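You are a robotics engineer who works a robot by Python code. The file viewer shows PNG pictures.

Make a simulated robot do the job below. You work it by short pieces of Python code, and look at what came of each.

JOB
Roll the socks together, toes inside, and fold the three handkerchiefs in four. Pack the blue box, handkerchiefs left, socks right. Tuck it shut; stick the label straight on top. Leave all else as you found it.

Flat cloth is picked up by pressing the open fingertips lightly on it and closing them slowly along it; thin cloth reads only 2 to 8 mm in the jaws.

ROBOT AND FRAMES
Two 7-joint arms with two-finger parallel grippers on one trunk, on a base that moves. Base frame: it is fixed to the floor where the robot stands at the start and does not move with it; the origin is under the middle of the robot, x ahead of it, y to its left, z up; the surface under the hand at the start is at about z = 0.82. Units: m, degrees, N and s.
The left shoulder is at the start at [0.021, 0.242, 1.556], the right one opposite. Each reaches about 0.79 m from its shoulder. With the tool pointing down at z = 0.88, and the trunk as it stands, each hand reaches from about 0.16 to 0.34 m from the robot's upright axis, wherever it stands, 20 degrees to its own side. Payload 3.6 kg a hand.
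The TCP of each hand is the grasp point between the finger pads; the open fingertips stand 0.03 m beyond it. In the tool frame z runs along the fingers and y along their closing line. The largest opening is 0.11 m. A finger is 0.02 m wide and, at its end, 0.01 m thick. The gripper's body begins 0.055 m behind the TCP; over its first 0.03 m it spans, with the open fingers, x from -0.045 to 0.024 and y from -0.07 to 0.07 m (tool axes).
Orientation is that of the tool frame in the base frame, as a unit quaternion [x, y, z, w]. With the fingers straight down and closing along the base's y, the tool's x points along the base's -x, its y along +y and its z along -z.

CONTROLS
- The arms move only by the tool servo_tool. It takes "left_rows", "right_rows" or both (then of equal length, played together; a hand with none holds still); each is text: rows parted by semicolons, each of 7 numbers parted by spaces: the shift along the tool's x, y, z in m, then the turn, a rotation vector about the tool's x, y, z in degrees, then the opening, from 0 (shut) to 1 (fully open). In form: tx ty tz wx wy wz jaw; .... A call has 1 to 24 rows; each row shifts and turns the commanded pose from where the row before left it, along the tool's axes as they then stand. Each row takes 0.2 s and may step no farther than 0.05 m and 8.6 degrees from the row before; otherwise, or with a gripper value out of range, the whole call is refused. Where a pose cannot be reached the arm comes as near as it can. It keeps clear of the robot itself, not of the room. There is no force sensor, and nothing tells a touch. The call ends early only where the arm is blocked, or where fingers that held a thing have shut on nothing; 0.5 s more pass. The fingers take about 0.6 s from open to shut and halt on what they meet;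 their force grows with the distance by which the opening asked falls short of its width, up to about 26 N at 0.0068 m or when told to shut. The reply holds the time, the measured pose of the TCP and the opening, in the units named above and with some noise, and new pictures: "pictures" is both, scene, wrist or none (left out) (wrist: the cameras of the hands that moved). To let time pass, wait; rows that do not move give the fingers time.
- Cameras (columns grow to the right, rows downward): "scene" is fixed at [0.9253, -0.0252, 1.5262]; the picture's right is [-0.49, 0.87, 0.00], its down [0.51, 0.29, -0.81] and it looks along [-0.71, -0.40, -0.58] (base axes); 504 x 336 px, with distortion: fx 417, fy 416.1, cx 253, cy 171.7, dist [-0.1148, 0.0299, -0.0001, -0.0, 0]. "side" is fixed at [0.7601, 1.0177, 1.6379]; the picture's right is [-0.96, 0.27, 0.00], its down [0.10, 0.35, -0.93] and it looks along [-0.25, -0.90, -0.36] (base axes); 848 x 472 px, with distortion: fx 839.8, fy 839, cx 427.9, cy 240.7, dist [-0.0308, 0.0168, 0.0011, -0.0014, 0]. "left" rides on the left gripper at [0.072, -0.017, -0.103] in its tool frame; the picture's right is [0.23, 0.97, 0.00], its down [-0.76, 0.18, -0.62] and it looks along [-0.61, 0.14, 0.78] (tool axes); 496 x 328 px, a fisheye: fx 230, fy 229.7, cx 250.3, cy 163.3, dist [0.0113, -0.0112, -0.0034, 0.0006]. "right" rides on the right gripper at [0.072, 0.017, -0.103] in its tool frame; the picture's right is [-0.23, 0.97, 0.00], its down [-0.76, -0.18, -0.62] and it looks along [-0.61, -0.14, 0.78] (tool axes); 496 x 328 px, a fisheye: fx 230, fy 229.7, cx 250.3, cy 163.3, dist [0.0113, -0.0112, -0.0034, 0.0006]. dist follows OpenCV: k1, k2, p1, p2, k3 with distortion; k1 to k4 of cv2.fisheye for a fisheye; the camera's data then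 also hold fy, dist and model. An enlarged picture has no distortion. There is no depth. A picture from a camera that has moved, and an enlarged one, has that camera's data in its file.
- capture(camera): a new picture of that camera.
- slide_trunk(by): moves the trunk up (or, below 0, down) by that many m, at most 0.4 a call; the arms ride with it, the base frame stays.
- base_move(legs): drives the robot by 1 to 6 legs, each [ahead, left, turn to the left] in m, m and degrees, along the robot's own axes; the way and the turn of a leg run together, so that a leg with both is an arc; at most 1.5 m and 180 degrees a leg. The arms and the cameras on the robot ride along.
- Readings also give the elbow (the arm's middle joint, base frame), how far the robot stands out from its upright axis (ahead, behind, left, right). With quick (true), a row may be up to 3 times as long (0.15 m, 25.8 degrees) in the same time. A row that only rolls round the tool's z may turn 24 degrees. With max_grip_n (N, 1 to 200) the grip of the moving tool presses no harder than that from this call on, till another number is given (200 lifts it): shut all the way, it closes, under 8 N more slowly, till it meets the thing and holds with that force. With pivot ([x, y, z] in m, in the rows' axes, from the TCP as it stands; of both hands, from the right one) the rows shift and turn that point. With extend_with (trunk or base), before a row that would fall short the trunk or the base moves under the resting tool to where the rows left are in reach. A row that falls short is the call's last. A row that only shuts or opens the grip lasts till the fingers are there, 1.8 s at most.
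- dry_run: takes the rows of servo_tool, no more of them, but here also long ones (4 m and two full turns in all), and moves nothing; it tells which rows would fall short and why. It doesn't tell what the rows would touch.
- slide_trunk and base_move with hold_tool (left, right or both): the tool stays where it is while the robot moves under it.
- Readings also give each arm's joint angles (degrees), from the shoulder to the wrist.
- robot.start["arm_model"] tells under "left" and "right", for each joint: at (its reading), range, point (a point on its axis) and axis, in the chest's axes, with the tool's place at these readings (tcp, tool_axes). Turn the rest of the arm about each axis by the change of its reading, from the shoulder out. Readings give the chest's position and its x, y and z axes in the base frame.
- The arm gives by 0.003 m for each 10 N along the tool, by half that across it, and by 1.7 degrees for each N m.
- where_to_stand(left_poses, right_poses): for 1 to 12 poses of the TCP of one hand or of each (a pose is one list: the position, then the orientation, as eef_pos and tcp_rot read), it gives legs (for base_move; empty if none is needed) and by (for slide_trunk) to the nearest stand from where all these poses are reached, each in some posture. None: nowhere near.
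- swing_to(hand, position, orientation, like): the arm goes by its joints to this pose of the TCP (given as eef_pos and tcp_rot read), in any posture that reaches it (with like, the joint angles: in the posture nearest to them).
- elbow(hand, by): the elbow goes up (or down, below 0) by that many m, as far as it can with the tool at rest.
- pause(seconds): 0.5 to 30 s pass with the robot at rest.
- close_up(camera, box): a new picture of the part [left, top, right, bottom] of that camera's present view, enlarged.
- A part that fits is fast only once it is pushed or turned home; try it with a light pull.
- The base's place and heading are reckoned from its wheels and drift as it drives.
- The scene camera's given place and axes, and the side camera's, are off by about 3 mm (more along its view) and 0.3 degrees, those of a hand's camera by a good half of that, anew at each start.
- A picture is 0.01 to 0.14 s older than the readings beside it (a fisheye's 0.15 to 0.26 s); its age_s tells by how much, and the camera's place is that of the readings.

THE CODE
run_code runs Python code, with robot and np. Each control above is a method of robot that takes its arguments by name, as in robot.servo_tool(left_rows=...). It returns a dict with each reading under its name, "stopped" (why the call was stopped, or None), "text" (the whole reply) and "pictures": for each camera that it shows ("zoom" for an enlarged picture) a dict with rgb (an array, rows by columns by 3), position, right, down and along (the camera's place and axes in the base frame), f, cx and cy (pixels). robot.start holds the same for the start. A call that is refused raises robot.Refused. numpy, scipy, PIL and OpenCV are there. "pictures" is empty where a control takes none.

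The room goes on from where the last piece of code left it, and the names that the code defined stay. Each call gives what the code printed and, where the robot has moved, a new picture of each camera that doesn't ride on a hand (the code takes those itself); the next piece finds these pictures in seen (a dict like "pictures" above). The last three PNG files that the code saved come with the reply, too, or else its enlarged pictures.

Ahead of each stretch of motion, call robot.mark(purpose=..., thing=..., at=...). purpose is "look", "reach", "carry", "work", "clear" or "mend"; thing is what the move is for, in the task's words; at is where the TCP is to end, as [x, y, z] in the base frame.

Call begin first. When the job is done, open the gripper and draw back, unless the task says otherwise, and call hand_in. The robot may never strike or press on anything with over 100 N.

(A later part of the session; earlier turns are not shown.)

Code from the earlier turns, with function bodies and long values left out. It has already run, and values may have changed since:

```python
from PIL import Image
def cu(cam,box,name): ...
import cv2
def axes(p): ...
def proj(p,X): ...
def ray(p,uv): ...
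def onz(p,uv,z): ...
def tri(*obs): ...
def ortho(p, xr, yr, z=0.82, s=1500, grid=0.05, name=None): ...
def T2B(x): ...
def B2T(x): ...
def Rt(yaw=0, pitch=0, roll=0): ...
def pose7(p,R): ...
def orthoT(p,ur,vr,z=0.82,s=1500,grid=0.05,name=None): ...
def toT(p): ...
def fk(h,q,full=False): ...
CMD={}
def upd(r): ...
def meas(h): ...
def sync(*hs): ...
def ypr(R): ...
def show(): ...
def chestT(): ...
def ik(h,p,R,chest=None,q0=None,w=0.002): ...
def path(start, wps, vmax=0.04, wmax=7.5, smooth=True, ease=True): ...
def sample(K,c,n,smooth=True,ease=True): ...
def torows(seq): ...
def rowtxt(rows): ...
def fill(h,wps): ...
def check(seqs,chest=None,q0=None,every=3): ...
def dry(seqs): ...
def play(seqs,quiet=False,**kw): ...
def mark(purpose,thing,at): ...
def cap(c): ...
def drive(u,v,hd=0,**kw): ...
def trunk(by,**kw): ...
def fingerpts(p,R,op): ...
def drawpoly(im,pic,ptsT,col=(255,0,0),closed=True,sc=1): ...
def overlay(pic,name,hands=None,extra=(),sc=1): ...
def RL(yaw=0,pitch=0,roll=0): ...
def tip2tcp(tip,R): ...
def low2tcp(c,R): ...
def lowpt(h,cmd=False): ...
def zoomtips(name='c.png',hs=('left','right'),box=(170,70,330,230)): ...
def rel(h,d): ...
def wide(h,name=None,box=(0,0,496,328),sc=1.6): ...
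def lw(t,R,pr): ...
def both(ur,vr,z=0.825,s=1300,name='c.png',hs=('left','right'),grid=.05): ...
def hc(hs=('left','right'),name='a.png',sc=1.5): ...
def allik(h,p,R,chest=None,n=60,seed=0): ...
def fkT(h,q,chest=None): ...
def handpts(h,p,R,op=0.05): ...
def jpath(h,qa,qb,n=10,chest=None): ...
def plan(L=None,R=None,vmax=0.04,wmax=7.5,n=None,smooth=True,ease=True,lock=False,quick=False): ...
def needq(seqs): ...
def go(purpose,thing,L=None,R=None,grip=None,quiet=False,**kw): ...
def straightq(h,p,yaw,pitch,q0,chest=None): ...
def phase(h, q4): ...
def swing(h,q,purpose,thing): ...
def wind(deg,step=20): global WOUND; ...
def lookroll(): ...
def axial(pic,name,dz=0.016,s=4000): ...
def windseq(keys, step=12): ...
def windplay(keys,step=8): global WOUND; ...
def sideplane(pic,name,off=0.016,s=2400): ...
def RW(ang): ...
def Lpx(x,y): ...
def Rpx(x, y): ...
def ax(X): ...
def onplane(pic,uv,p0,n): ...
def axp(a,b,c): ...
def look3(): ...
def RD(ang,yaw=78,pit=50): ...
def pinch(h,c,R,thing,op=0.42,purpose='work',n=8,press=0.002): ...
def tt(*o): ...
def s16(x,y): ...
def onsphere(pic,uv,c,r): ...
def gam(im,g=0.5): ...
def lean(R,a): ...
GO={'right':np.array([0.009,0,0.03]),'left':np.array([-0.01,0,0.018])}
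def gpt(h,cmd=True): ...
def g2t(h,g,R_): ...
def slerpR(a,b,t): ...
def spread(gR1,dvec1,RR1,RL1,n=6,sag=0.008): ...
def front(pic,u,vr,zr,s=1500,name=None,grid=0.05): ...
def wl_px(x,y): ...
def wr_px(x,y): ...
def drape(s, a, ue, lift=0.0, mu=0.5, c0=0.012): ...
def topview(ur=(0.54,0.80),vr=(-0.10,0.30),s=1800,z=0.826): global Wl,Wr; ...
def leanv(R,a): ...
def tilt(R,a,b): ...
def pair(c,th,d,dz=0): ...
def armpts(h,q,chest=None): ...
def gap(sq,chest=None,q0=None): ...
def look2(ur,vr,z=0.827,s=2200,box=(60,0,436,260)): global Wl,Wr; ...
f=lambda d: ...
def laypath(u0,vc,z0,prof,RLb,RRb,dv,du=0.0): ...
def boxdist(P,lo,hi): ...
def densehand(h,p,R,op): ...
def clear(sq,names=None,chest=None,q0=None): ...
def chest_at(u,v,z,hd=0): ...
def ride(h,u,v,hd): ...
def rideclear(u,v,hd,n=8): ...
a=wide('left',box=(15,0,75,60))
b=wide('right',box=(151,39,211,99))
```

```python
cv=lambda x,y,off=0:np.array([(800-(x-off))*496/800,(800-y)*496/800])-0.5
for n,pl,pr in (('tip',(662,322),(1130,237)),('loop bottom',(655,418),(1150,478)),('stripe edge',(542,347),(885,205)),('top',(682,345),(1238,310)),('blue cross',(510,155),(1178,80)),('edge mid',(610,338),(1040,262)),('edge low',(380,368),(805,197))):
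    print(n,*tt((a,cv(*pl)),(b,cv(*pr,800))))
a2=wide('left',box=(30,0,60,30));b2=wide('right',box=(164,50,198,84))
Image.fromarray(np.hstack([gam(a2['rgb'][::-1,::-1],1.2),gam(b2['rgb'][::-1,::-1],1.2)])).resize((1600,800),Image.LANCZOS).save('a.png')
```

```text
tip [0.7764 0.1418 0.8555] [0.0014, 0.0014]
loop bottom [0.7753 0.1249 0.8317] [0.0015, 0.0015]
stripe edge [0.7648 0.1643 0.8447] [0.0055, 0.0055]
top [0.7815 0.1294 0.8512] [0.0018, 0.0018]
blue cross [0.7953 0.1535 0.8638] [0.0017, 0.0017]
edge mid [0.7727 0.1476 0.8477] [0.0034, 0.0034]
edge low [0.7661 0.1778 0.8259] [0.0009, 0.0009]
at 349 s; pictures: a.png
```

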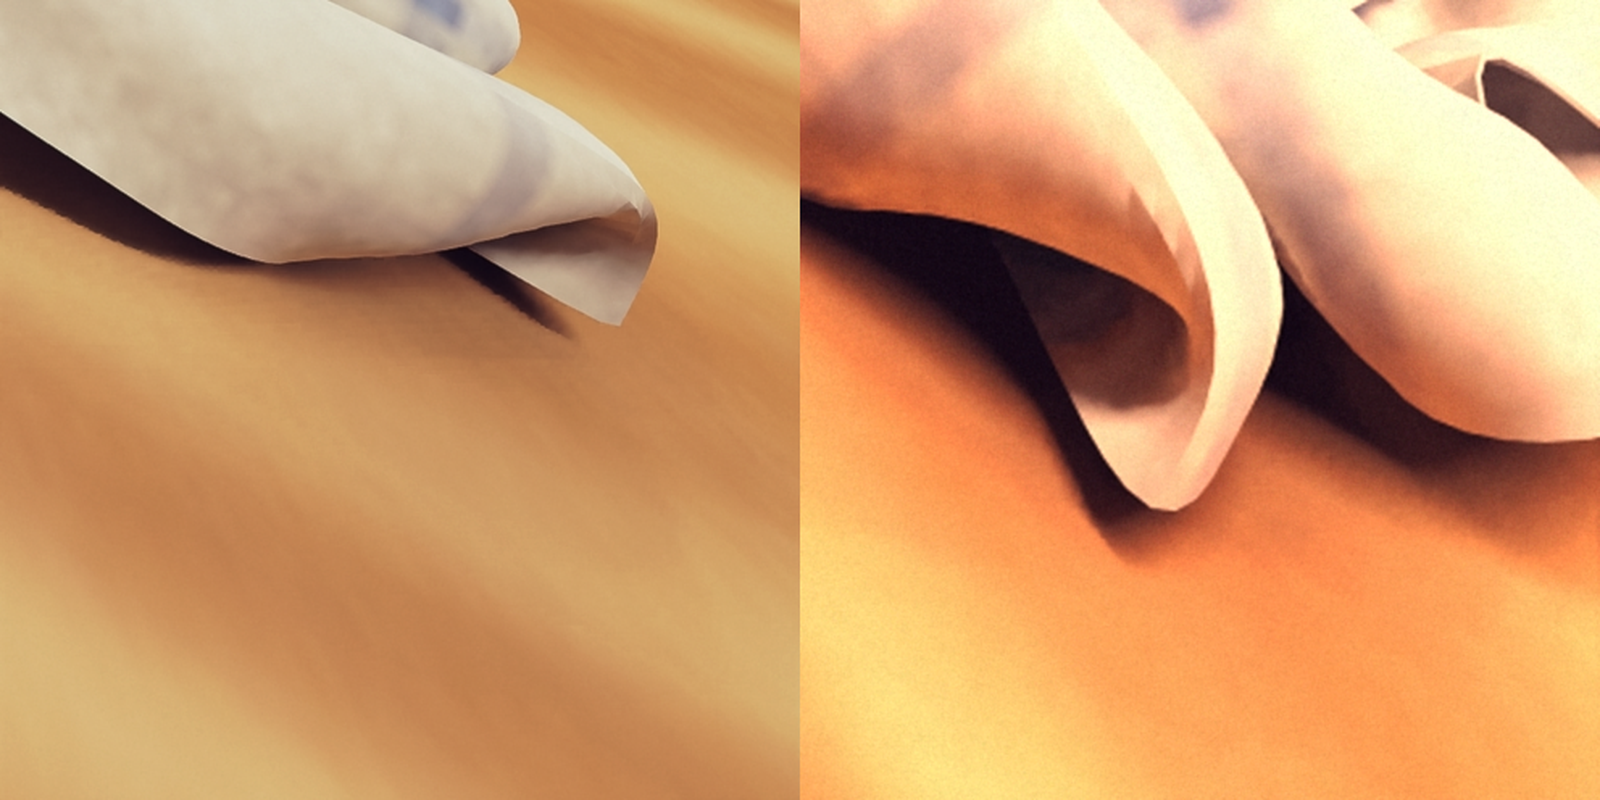

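```python
for p in ((1245,297),(1300,360),(1350,405),(1430,427),(1520,410),(1575,355)):
    print(p,[np.round(B2T(onz(b,cv(*p,800),z)),3) for z in (0.83,0.84,0.85)])
print('own tube far side');
for p in ((1238,310),(1215,400),(1180,455),(1200,230),(1100,100)):
    print(p,[np.round(B2T(onz(b,cv(*p,800),z)),3) for z in (0.835,0.845,0.855)])
for pl,pr in (((575,190),(1450,420)),((575,190),(1500,400)),((575,190),(1400,380)),((556,216),(1380,415))): print(*tt((a,cv(*pl)),(b,cv(*pr,800))))
print(B2T(a['position']),B2T(b['position']))
```

```text
(1245, 297) [array([0.811, 0.138, 0.83 ]), array([0.8  , 0.135, 0.84 ]), array([0.788, 0.131, 0.85 ])]
(1300, 360) [array([0.81 , 0.128, 0.83 ]), array([0.799, 0.125, 0.84 ]), array([0.787, 0.122, 0.85 ])]
(1350, 405) [array([0.811, 0.121, 0.83 ]), array([0.8  , 0.118, 0.84 ]), array([0.788, 0.115, 0.85 ])]
(1430, 427) [array([0.819, 0.114, 0.83 ]), array([0.808, 0.111, 0.84 ]), array([0.796, 0.109, 0.85 ])]
(1520, 410) [array([0.835, 0.11 , 0.83 ]), array([0.823, 0.107, 0.84 ]), array([0.81 , 0.105, 0.85 ])]
(1575, 355) [array([0.852, 0.111, 0.83 ]), array([0.839, 0.109, 0.84 ]), array([0.826, 0.107, 0.85 ])]
own tube far side
(1238, 310) [array([0.803, 0.135, 0.835]), array([0.791, 0.132, 0.845]), array([0.78 , 0.128, 0.855])]
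(1215, 400) [array([0.788, 0.128, 0.835]), array([0.777, 0.124, 0.845]), array([0.766, 0.121, 0.855])]
(1180, 455) [array([0.776, 0.124, 0.835]), array([0.766, 0.121, 0.845]), array([0.756, 0.118, 0.855])]
(1200, 230) [array([0.808, 0.147, 0.835]), array([0.797, 0.143, 0.845]), array([0.785, 0.139, 0.855])]
(1100, 100) [array([0.813, 0.169, 0.835]), array([0.801, 0.164, 0.845]), array([0.789, 0.159, 0.855])]
[0.8108 0.11   0.8453] [0.0038, 0.0038]
[0.814  0.108  0.8467] [0.0007, 0.0007]
[0.8071 0.116  0.8479] [0.0042, 0.0042]
[0.8062 0.1155 0.8407] [0.003, 0.003]
[0.6798 0.3424 0.961 ] [0.5545 0.0585 1.0543]
at 349 s; pictures: none, as the robot has not moved
```

```python
GO['right']=np.array([0.009,0,0.03]);Rg=Rt(72,40);Rm=slerpR(CMD['right'][1],Rg,0.55)
Rw=[(g2t('right',[0.715,0.105,0.915],Rm),Rm,0.35),(g2t('right',[0.765,0.085,0.86],Rg),Rg,0.31),(g2t('right',[0.772,0.096,0.834],Rg),Rg,0.31)]
sq=plan(R=Rw,vmax=0.028);check(sq,every=4);gap(sq);clear(sq)
H=densehand('right',*sq['right'][-1][:2],0.034);print(H[:,2].min(),np.round(H[(H[:,2]<0.875)&(H[:,1]<0.06)],3)[::2])
go('reach','white handkerchief',R=Rw,vmax=0.028)
b=wide('right',box=(170,50,330,190));a=wide('left',box=(0,0,110,90))
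Image.fromarray(np.hstack([gam(a['rgb'][::-1,::-1],1.2),gam(b['rgb'][::-1,::-1],1.2)])).resize((1600,800),Image.LANCZOS).save('a.png')
```

```text
right 0 [0.628 0.141 0.99 ] [ 90.  37. -91. 120.  85. -88.  39.] 0.0 [ 0.49 -0.18  1.17]
right 4 [0.702 0.102 0.949] [ 80.  42. -84.  99.  93. -65.   3.] 0.0002 [ 0.46 -0.2   1.14]
right 8 [0.766 0.077 0.875] [ 69.  33. -75.  65. 118. -61. -38.] 0.0002 [ 0.47 -0.16  1.08]
right 9 [0.768 0.084 0.863] [ 69.  31. -75.  62. 117. -60. -40.] 0.0 [ 0.48 -0.15  1.08]
right worst 0.0002
gaps arm-arm, arm-hand, hand-hand [0.189 0.168 0.158] [0 0 0]
right {}
0.8348893012765513 [[ 0.795  0.059  0.863]
 [ 0.729 -0.045  0.868]
 [ 0.691 -0.033  0.868]]
t 351.8 stopped None base [0.1539 0.2217] 0.7 chest z 1.2082
  left [0.7923 0.359  0.9056] [ -9.1  30.5 -14.7] open 0.0022 err mm [-0.1  0.1  0.1] 0.1 q [52.9, 12.6, -38.5, 77.3, 52.3, -95.4, 67.8] elb [0.45 0.52 1.01]
  right [0.7684 0.0843 0.8628] [72.3 40.   0.1] open 0.033 err mm [0.2 0.1 0. ] 0.2 q [67.8, 30.6, -72.8, 61.7, 116.7, -61.4, -39.9] elb [ 0.47 -0.15  1.07]
at 352 s; pictures: scene, side, a.png
```

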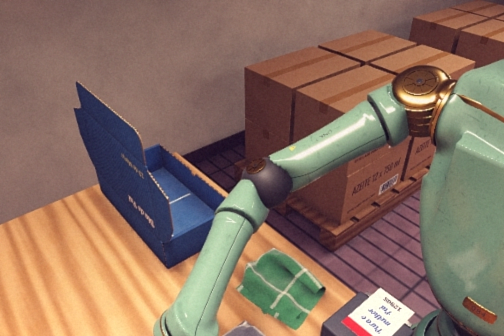

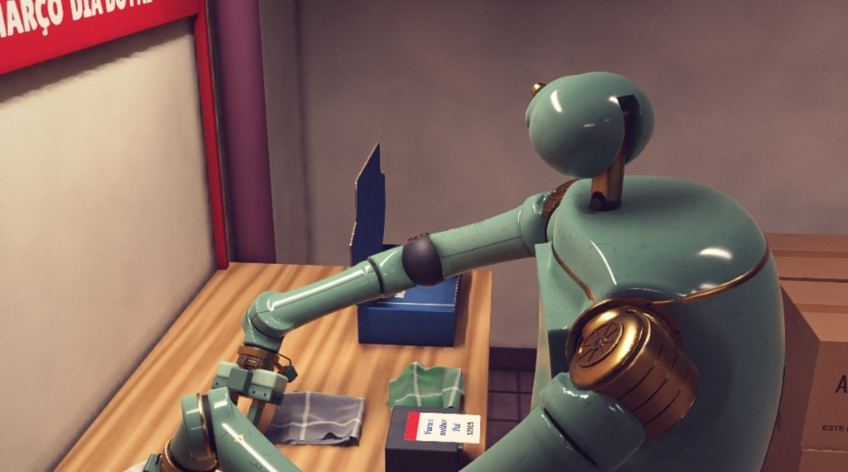

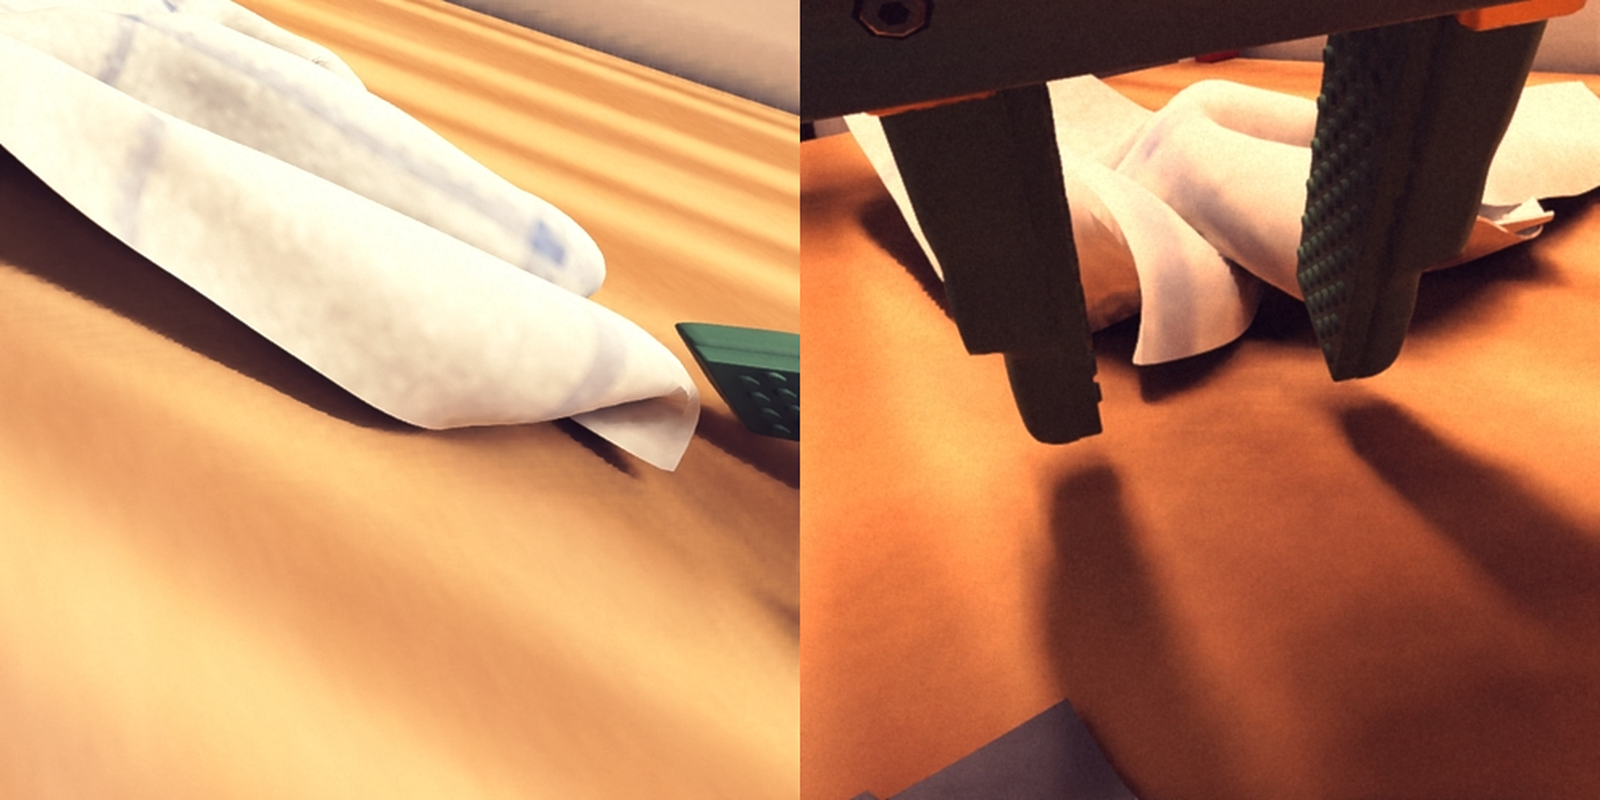

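```python
im=np.array(Image.fromarray(gam(b['rgb'],1.2)).resize((992,992),Image.LANCZOS))
for v in (0.096,0.11,0.125,0.14,0.149):
    z=0.834-(v-0.096)/0.053*0.0065;p=g2t('right',[0.772+(v-0.096)/53,v,z],Rg)
    for x,col in((-0.01,(0,255,0)),(0.01,(0,0,255))):
        for y in(-0.0165,0.0165):
            uv=proj(b,T2B(p+Rg@np.array([x,y,0.03])))*2+0.5;cv2.circle(im,tuple(int(t) for t in uv),4,col,-1)
Image.fromarray(im[::-1,::-1]).save('a.png')
print(tt((a,cv(672,470)),(b,cv(1135,364,800))))
for p in ((1255,300),(1240,335),(1225,255),(1298,295),(1260,275)):
    print(p,[np.round(onplane(b,cv(*p,800),[0,vv,0],np.array([0,1.,0])),3) for vv in (0.125,0.14)])
```

```text
(array([0.7741, 0.1259, 0.8315]), [0.0024, 0.0024])
(1255, 300) [array([0.797, 0.125, 0.835]), array([0.805, 0.14 , 0.829])]
(1240, 335) [array([0.792, 0.125, 0.829]), array([0.8  , 0.14 , 0.823])]
(1225, 255) [array([0.792, 0.125, 0.844]), array([0.8  , 0.14 , 0.839])]
(1298, 295) [array([0.806, 0.125, 0.833]), array([0.815, 0.14 , 0.827])]
(1260, 275) [array([0.798, 0.125, 0.839]), array([0.807, 0.14 , 0.833])]
at 352 s; pictures: a.png
```

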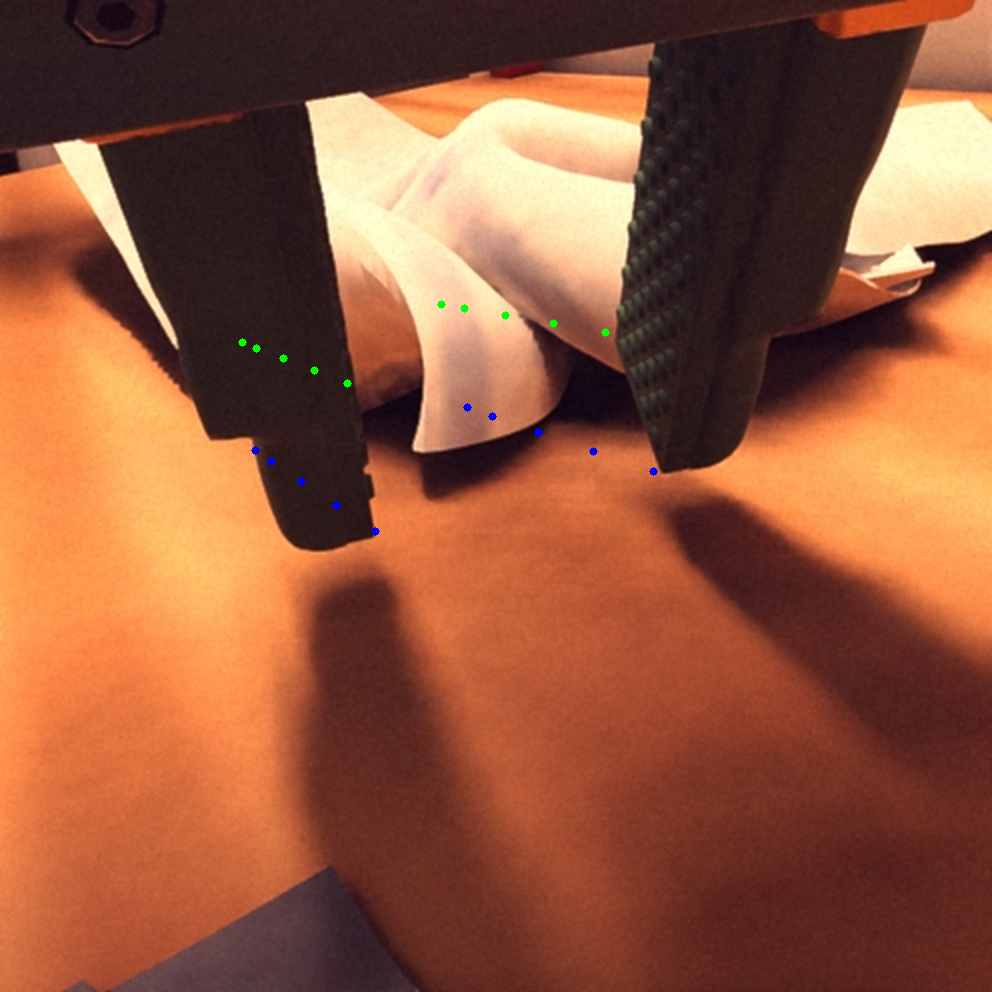

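```python
Rg=Rt(8,28);c=np.array([0.7765,0.133,0.8245]);Rm=slerpR(CMD['right'][1],Rg,0.5)
Rw=[(g2t('right',[0.762,0.10,0.868],Rm),Rm,0.36),(g2t('right',c+[-0.008,-0.002,0.048],Rg),Rg,0.39),(g2t('right',c+[-0.003,0,0.02],Rg),Rg,0.39),(g2t('right',c,Rg),Rg,0.39)]
sq=plan(R=Rw,vmax=0.018);check(sq,every=4);gap(sq)
go('reach','white handkerchief',R=Rw,vmax=0.018)
print(gpt('right',False))
b=wide('right',box=(170,50,330,190));a=wide('left',box=(0,0,110,90))
Image.fromarray(np.hstack([gam(a['rgb'][::-1,::-1],1.2),gam(b['rgb'][::-1,::-1],1.2)])).resize((1600,800),Image.LANCZOS).save('a.png')
```

```text
right 0 [0.768 0.084 0.863] [ 68.  31. -73.  62. 117. -61. -40.] 0.0 [ 0.47 -0.15  1.07]
right 4 [0.756 0.09  0.894] [ 75.  37. -84.  83.  90. -52.  12.] 0.0001 [ 0.47 -0.18  1.11]
right 8 [0.759 0.119 0.902] [ 79.  29. -89.  86.  73. -68.  65.] 0.0001 [ 0.5  -0.14  1.12]
right 12 [0.769 0.132 0.864] [ 77.  21. -91.  76.  69. -72.  78.] 0.0 [ 0.51 -0.1   1.1 ]
right 13 [0.77  0.132 0.855] [ 76.  21. -91.  75.  68. -70.  77.] 0.0 [ 0.5 -0.1  1.1]
right worst 0.0001
gaps arm-arm, arm-hand, hand-hand [0.149 0.123 0.091] [11 11 11]
t 354.7 stopped None base [0.1539 0.2217] 0.7 chest z 1.2078
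  left [0.7922 0.3591 0.9057] [ -9.3  30.5 -14.9] open 0.0022 err mm [-0.3  0.1  0.2] 0.2 q [52.9, 12.6, -38.4, 77.3, 52.4, -95.5, 67.9] elb [0.45 0.52 1.  ]
  right [0.7705 0.1326 0.8566] [ 8.  28.   0.1] open 0.043 err mm [0.1 0.5 1.4] 0.1 q [76.9, 20.9, -91.5, 75.1, 68.5, -70.2, 77.5] elb [ 0.51 -0.1   1.1 ]
[0.7766 0.1335 0.8259]
at 355 s; pictures: scene, side, a.png
```

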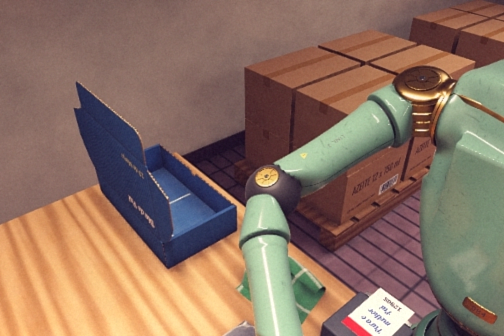

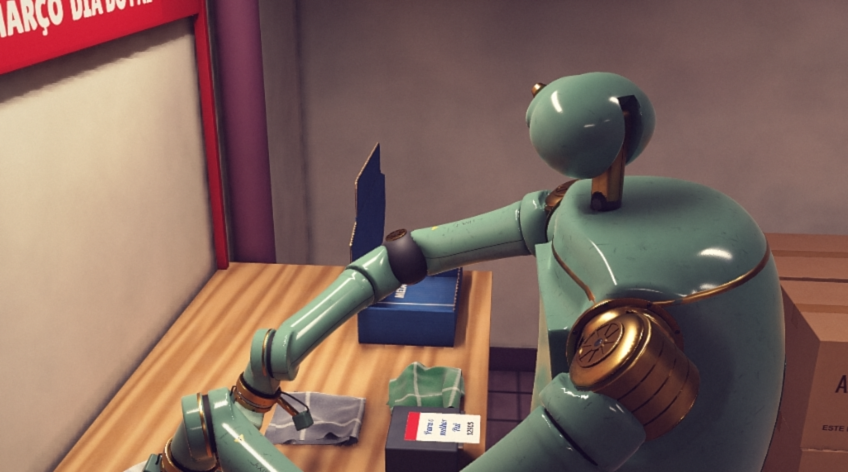

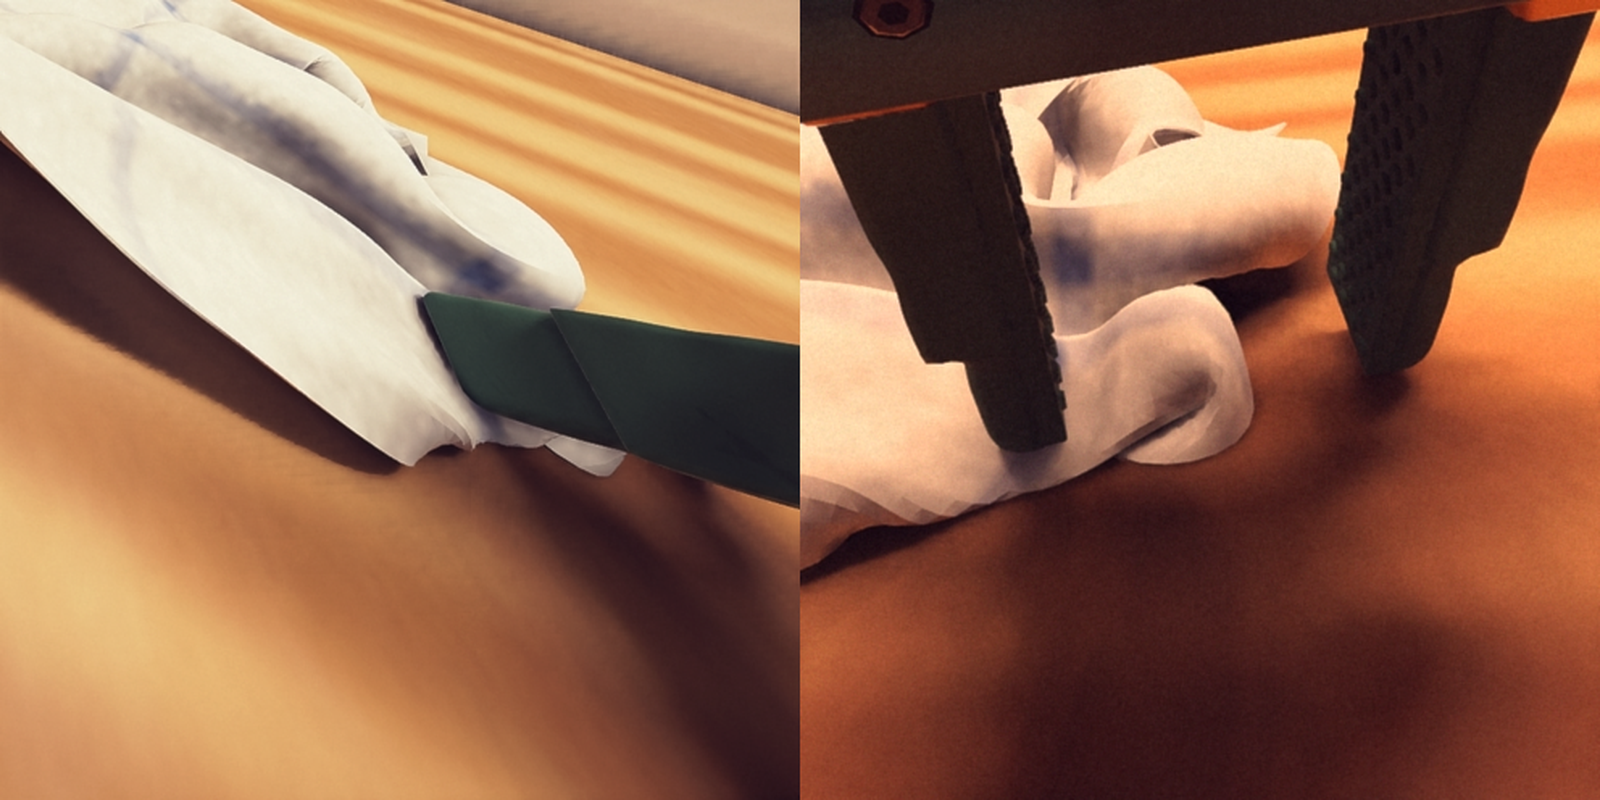

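```python
go('work','white handkerchief',R=[(rel('right',[0,0,-0.0007]),None,0.36),(None,None,0.24),(None,None,0.12),(None,None,0.0)],n=8,ease=False)
b=wide('right',box=(170,50,330,190));a=wide('left',box=(0,0,110,90))
Image.fromarray(np.hstack([gam(a['rgb'][::-1,::-1],1.2),gam(b['rgb'][::-1,::-1],1.2)])).resize((1600,800),Image.LANCZOS).save('a.png')
```

```text
t 357.6 stopped None base [0.1539 0.2217] 0.7 chest z 1.2078
  left [0.7921 0.359  0.9057] [ -9.3  30.5 -14.9] open 0.0022 err mm [-0.3 -0.   0.2] 0.2 q [52.9, 12.6, -38.4, 77.3, 52.4, -95.5, 67.9] elb [0.45 0.52 1.  ]
  right [0.7708 0.1332 0.8566] [ 8.9 28.2  0.7] open 0.0087 err mm [0.4 1.  2.1] 0.5 q [76.8, 20.9, -91.3, 75.0, 68.4, -69.9, 77.1] elb [ 0.51 -0.1   1.1 ]
at 358 s; pictures: scene, side, a.png
```

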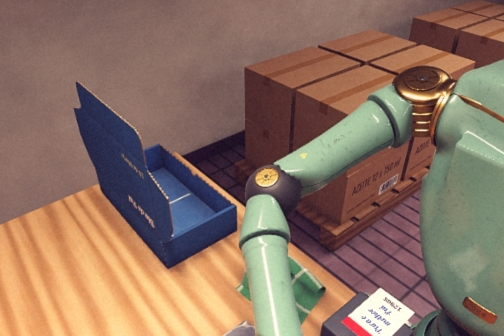

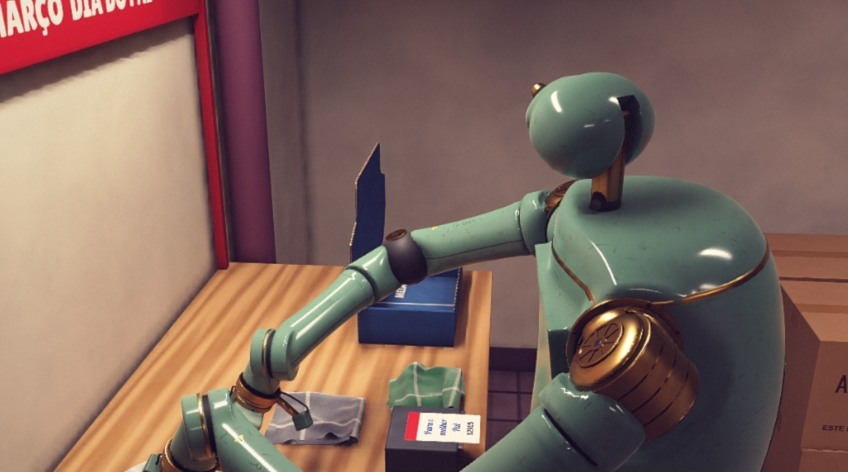

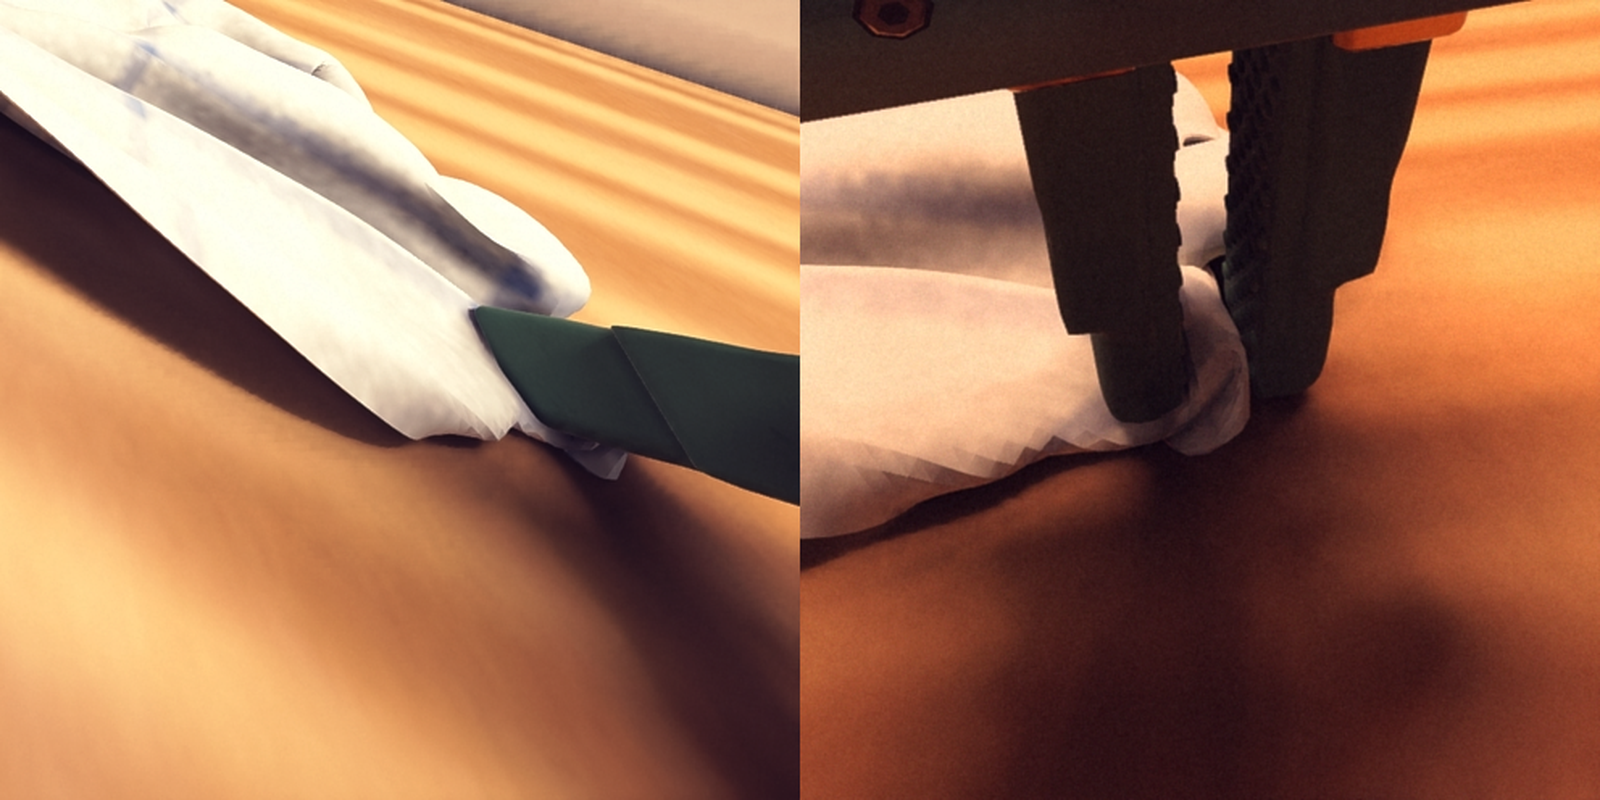

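```python
print(gpt('left'),gpt('right'))
K=[([0.785,0.245,0.875],6,0.216,0.035,0,(30,-6),8,(28,2)),
   ([0.76,0.26,0.97],14,0.212,0.01,-5,(30,-10),0,(26,8)),
   ([0.725,0.29,1.07],35,0.212,0.0,-18,(29,-15),-15,(22,17)),
   ([0.70,0.33,1.115],65,0.212,0.0,-35,(28,-18),-35,(17,24)),
   ([0.69,0.365,1.122],90,0.212,0.0,-48,(28,-20),-52,(13,28))]
Lw=[];Rw=[]
for c,th,d,dz,yl,tl,yr,tr in K:
    gl,gr=pair(c,th,d,dz);Ra=tilt(Rt(yl),*tl);Rb=tilt(Rt(yr),*tr)
    Lw.append((g2t('left',gl,Ra),Ra));Rw.append((g2t('right',gr,Rb),Rb))
sq=plan(L=Lw,R=Rw,vmax=0.026,lock=True);print(len(sq['left']));check(sq,every=5);G=gap(sq)
d=[np.linalg.norm((l[0]+l[1]@GO['left'])-(r[0]+r[1]@GO['right'])) for l,r in zip(sq['left'],sq['right'])];print(np.round(d,3))
```

```text
[0.7997 0.3555 0.8752] [0.7765 0.133  0.8238]
20
left 0 [0.792 0.359 0.905] [ 53.  12. -39.  77.  52. -95.  68.] 0.0 [0.45 0.52 1.01]
left 5 [0.78  0.363 0.98 ] [  57.   15.  -35.   87.   65. -108.   66.] 0.0 [0.46 0.54 1.02]
left 10 [0.779 0.38  1.078] [  66.   18.  -31.   88.   83. -121.   62.] 0.0 [0.49 0.55 1.07]
left 15 [0.788 0.38  1.143] [  75.   17.  -29.   82.   92. -126.   46.] 0.0 [0.51 0.55 1.11]
left 19 [0.787 0.369 1.152] [  76.   15.  -29.   81.   93. -126.   32.] 0.0001 [0.51 0.54 1.12]
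left worst 0.0001
right 0 [0.77  0.132 0.855] [ 77.  21. -91.  75.  68. -70.  77.] 0.0 [ 0.51 -0.1   1.1 ]
right 5 [0.743 0.148 0.966] [ 86.  26. -87.  90.  82. -85.  92.] 0.0 [ 0.51 -0.12  1.15]
right 10 [0.681 0.178 1.077] [ 97.  29. -82. 104. 101. -93. 116.] 0.0 [ 0.51 -0.14  1.21]
right 15 [0.607 0.259 1.14 ] [106.  21. -81. 109. 111. -90. 150.] 0.0 [ 0.52 -0.1   1.26]
right 19 [0.583 0.344 1.146] [118.   9. -93. 100. 115. -70. 166.] 0.0001 [ 0.52 -0.03  1.31]
right worst 0.0002
gaps arm-arm, arm-hand, hand-hand [0.1   0.051 0.051] [19 19 19]
[0.23  0.225 0.218 0.214 0.212 0.212 0.212 0.212 0.212 0.213 0.213 0.213 0.211 0.211 0.212 0.212 0.211 0.211 0.211 0.212]
at 358 s; pictures: none, as the robot has not moved
```

```python
K=[([0.785,0.245,0.875],6,0.215,0.035,0,(30,-6),8,(28,2)),
   ([0.76,0.26,0.97],14,0.21,0.01,-5,(30,-10),4,(26,8)),
   ([0.725,0.29,1.07],35,0.21,0.0,-18,(29,-15),-6,(22,17)),
   ([0.70,0.33,1.115],65,0.21,0.0,-37,(28,-18),-20,(17,24)),
   ([0.69,0.365,1.122],90,0.21,0.0,-52,(28,-20),-32,(13,28))]
Lw=[];Rw=[]
for c,th,d,dz,yl,tl,yr,tr in K:
    gl,gr=pair(c,th,d,dz);Ra=tilt(Rt(yl),*tl);Rb=tilt(Rt(yr),*tr)
    Lw.append((g2t('left',gl,Ra),Ra));Rw.append((g2t('right',gr,Rb),Rb))
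sq=plan(L=Lw,R=Rw,vmax=0.024,lock=True);check(sq,every=30);G=gap(sq);assert G.min()>0.035
go('work','white handkerchief',L=Lw,R=Rw,vmax=0.024,lock=True)
a=wide('left');b=wide('right')
Image.fromarray(np.hstack([gam(a['rgb'][::-1,::-1],1),gam(b['rgb'][::-1,::-1],1)])).resize((1600,800),Image.LANCZOS).save('a.png')
s_=cu('side',[100,300,400,472],'b.png');
```

```text
left 0 [0.792 0.359 0.905] [ 53.  12. -39.  77.  52. -95.  68.] 0.0 [0.45 0.52 1.01]
left 21 [0.786 0.369 1.152] [  76.   16.  -28.   82.   93. -126.   28.] 0.0001 [0.51 0.54 1.12]
left worst 0.0001
right 0 [0.77  0.132 0.855] [ 77.  21. -91.  75.  68. -70.  77.] 0.0 [ 0.51 -0.1   1.1 ]
right 21 [0.586 0.346 1.147] [107.   8. -81.  99. 111. -84. 151.] 0.0 [ 0.53 -0.03  1.26]
right worst 0.0
gaps arm-arm, arm-hand, hand-hand [0.096 0.048 0.05 ] [21 21 21]
t 363.0 stopped None base [0.1539 0.2217] 0.7 chest z 1.2083
  left [0.7846 0.3708 1.1519] [-35.5  34.5  16.4] open 0.0022 err mm [-0.9  2.2  0.3] 0.2 q [75.5, 15.8, -28.3, 82.5, 93.5, -126.3, 28.7] elb [0.51 0.54 1.12]
  right [0.5858 0.3466 1.1466] [65.1 30.9 96.9] open 0.0028 err mm [-0.5  0.2 -0.6] 0.2 q [107.7, 7.9, -82.0, 98.9, 110.8, -83.4, 150.3] elb [ 0.53 -0.03  1.27]
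at 364 s; pictures: scene, side, a.png, b.png
```

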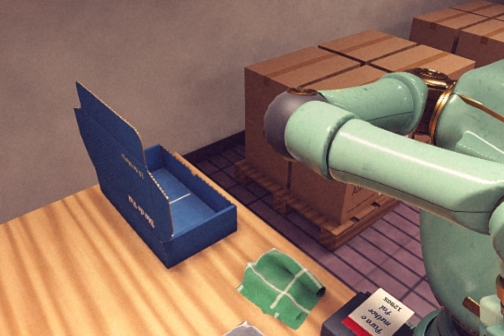

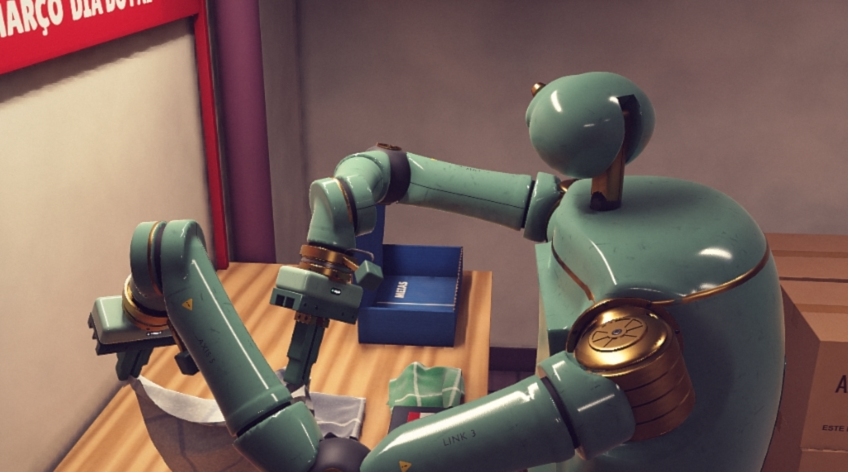

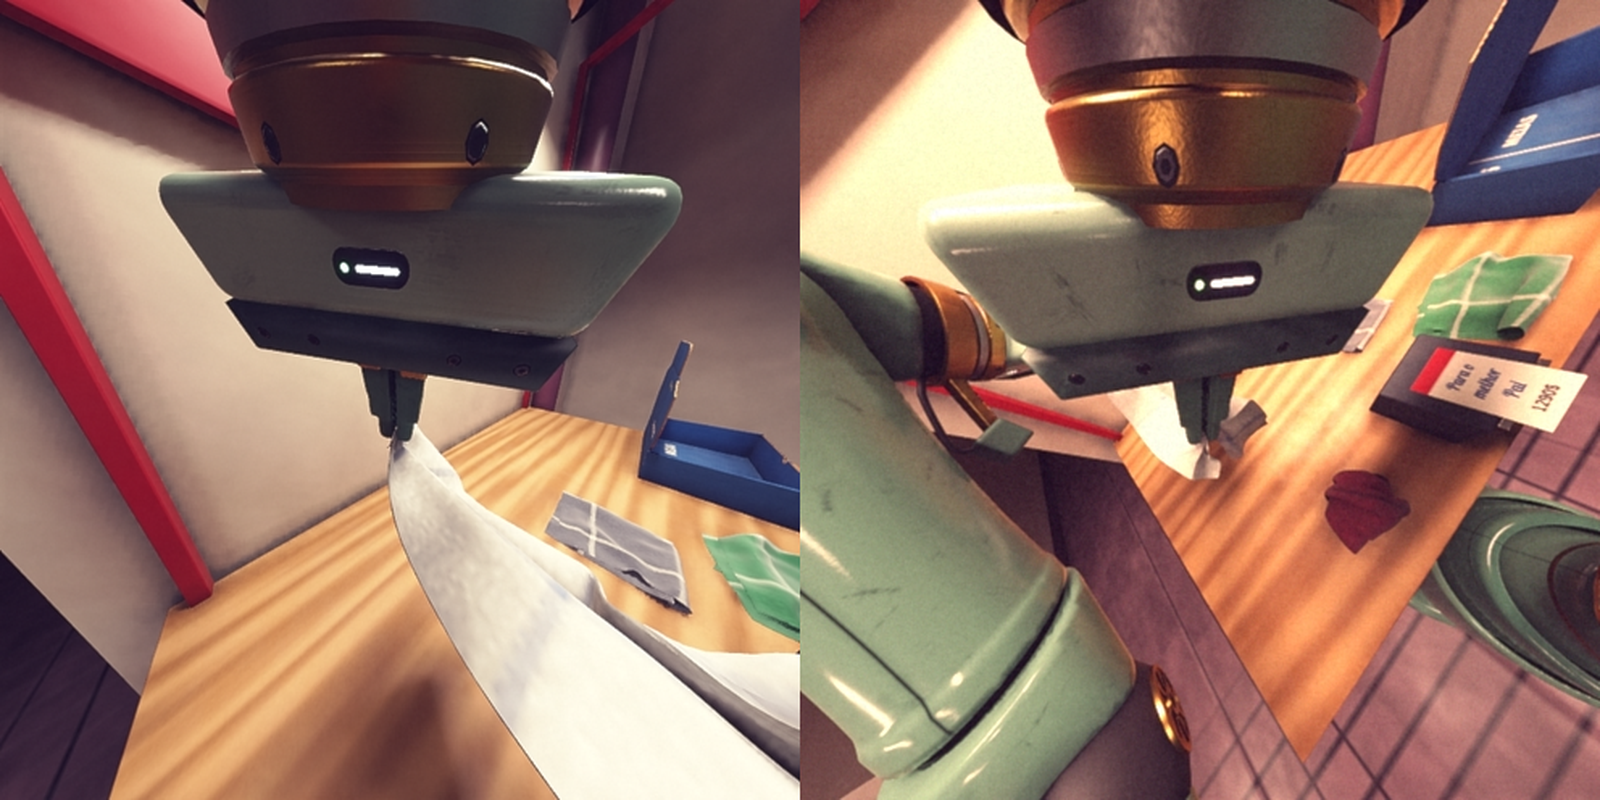

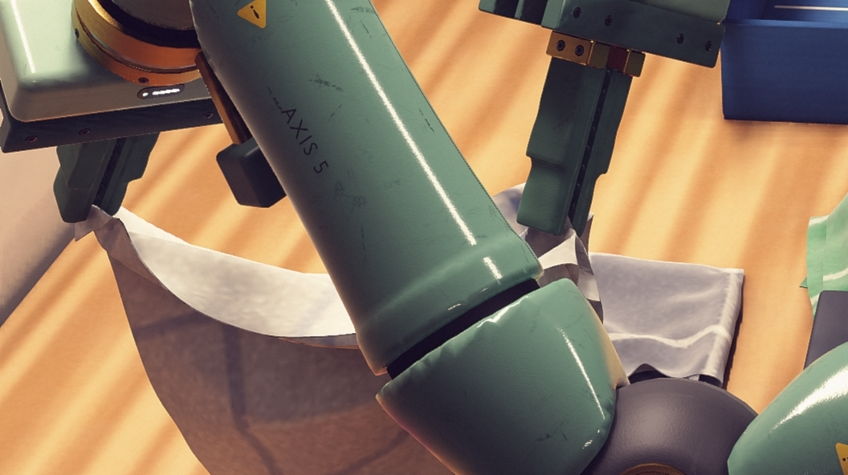

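```python
a=wide('left',box=(0,0,300,190));b=wide('right',box=(170,50,330,190))
Image.fromarray(np.hstack([gam(a['rgb'][::-1,::-1],1.2),gam(b['rgb'][::-1,::-1],1.2)])).resize((1600,800),Image.LANCZOS).save('a.png')
s1=cu('side',[115,355,185,415],'b.png');s2=cu('side',[265,355,345,425],'c.png')
Image.fromarray(np.vstack([gam(s1['rgb'],.7),gam(s2['rgb'],.7)])).save('b.png')
import os;os.remove('c.png')
```

```text
at 364 s; pictures: a.png, b.png
```

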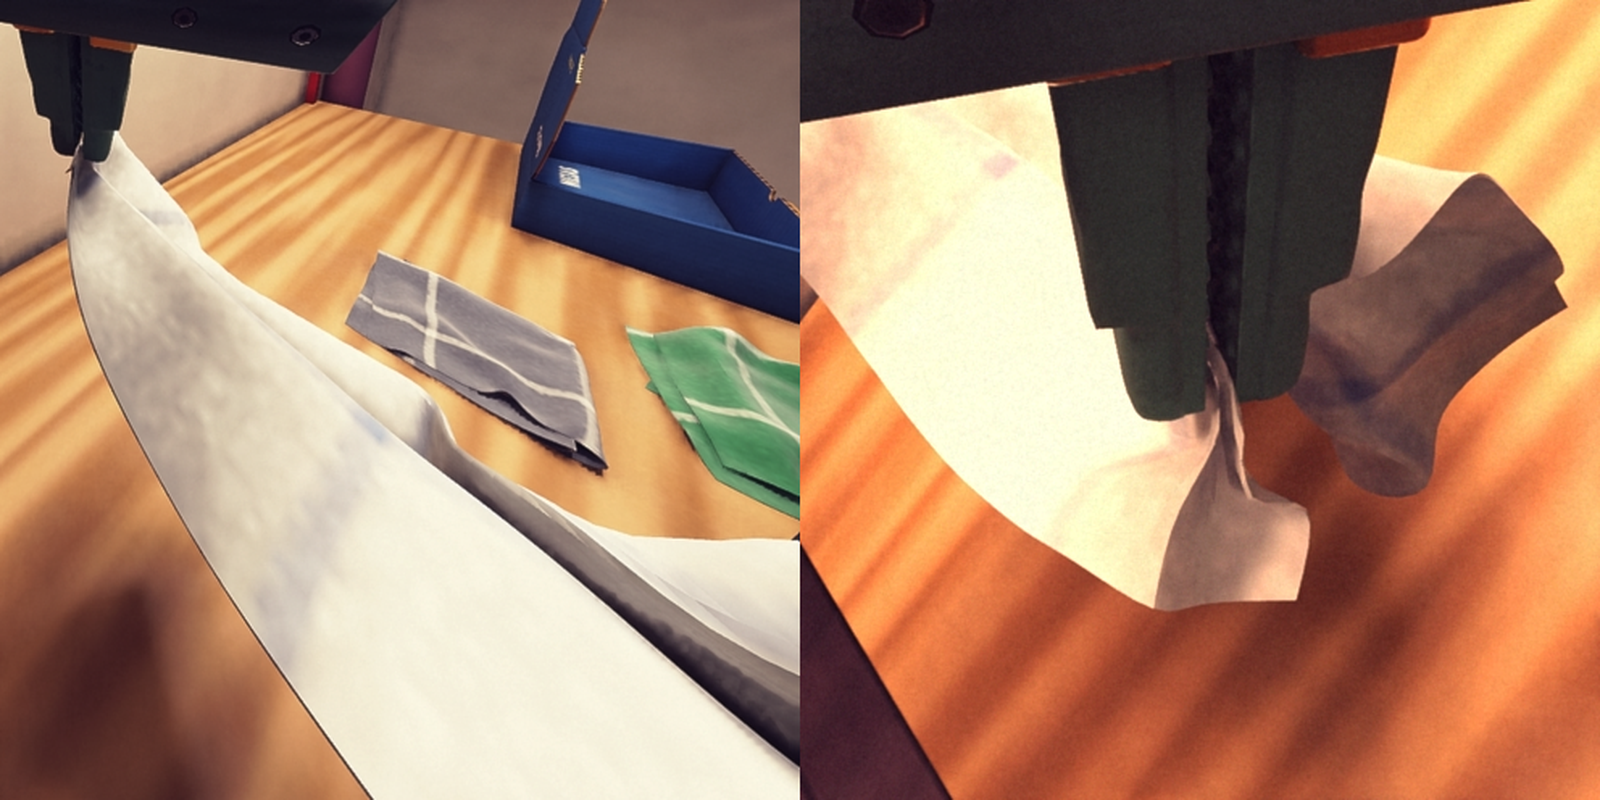

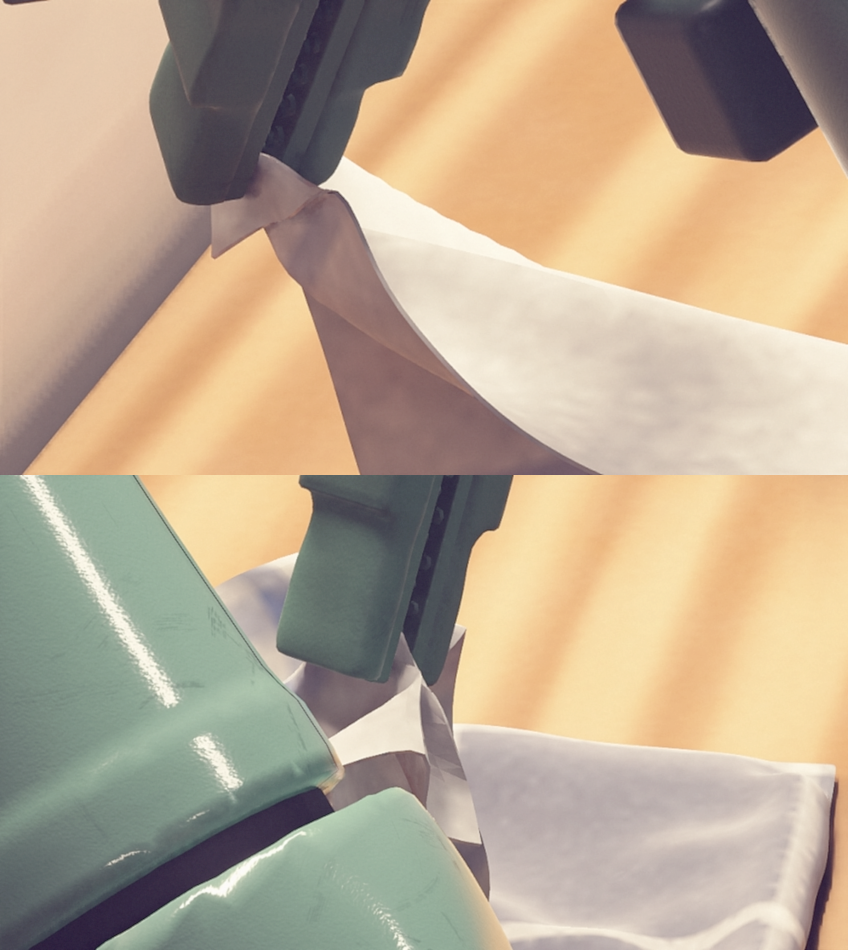

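```python
sL,sR=0.260,0.252;ve=0.365
Lw=[];Rw=[]
for t,aa in zip([0.1,0.3,0.55,0.8,1.0],[0.0,0.02,0.045,0.07,0.092]):
    dl=drape(sL,aa,ve,0.016);dr=drape(sR,aa,ve,0.016)
    if aa==0: dl[0]-=0.016;dr[0]-=0.016
    else: dl[1]+=0.006*(1-t);dr[1]+=0.006*(1-t)
    Ra=tilt(Rt(-52-6*t),28+4*t,-20);Rb=tilt(Rt(-32),13-4*t,28-10*t)
    Lw.append((g2t('left',[0.801+0.003*t,dl[0],dl[1]],Ra),Ra));Rw.append((g2t('right',[0.579+0.003*t,dr[0],dr[1]],Rb),Rb));print(dl,dr)
sq=plan(L=Lw,R=Rw,vmax=0.02,lock=True);print(len(sq['left']));qq=check(sq,every=7);G=gap(sq);clear(sq)
assert G.min()>0.025
go('work','white handkerchief',L=Lw,R=Rw,vmax=0.02,lock=True)
look2((0.50,0.87),(0.12,0.42),z=0.825,box=(0,0,436,260))
```

```text
[0.349 1.102] [0.349 1.094]
[0.2771 1.0492] [0.2779 1.0412]
[0.2327 1.012 ] [0.234  1.0041]
[0.1961 0.9759] [0.198  0.9682]
[0.1695 0.9457] [0.1721 0.9382]
16
left 0 [0.786 0.369 1.152] [  76.   15.  -28.   82.   93. -126.   28.] 0.0001 [0.51 0.54 1.12]
left 7 [0.792 0.277 1.076] [  68.    6.  -34.   79.   74. -111.   22.] 0.0 [0.5  0.48 1.08]
left 14 [0.792 0.179 0.982] [ 64.  -4. -45.  67.  54. -89.  14.] 0.0 [0.49 0.43 1.05]
left 15 [0.792 0.172 0.974] [ 63.  -5. -45.  66.  53. -87.  13.] 0.0 [0.49 0.42 1.05]
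left worst 0.0002
right 0 [0.586 0.346 1.147] [108.   8. -82.  99. 111. -83. 150.] 0.0 [ 0.53 -0.03  1.27]
right 7 [0.582 0.257 1.064] [ 99.  23. -87. 114. 103. -81. 148.] 0.0 [ 0.52 -0.11  1.22]
right 14 [0.585 0.164 0.973] [ 90.  37. -92. 119.  97. -80. 139.] 0.0 [ 0.49 -0.18  1.17]
right 15 [0.585 0.158 0.966] [ 89.  38. -93. 118.  97. -79. 138.] 0.0001 [ 0.49 -0.18  1.17]
right worst 0.0001
gaps arm-arm, arm-hand, hand-hand [0.075 0.048 0.045] [15  0 15]
left {}
right {'disp': (0.055, 15, 'hand')}
t 367.3 stopped None base [0.1539 0.2217] 0.7 chest z 1.2089
  left [0.7903 0.1739 0.975 ] [-32.3  37.9  25.6] open 0.0022 err mm [-1.5  1.4  0.6] 0.3 q [63.2, -4.2, -45.7, 67.1, 53.2, -86.9, 13.6] elb [0.49 0.43 1.05]
  right [0.5855 0.158  0.9655] [63.9 20.1 95.9] open 0.0028 err mm [ 0.4 -0.2 -0.6] 0.2 q [88.9, 37.5, -92.4, 118.2, 96.7, -79.8, 137.9] elb [ 0.49 -0.18  1.17]
at 368 s; pictures: scene, side, b.png, a.png
```

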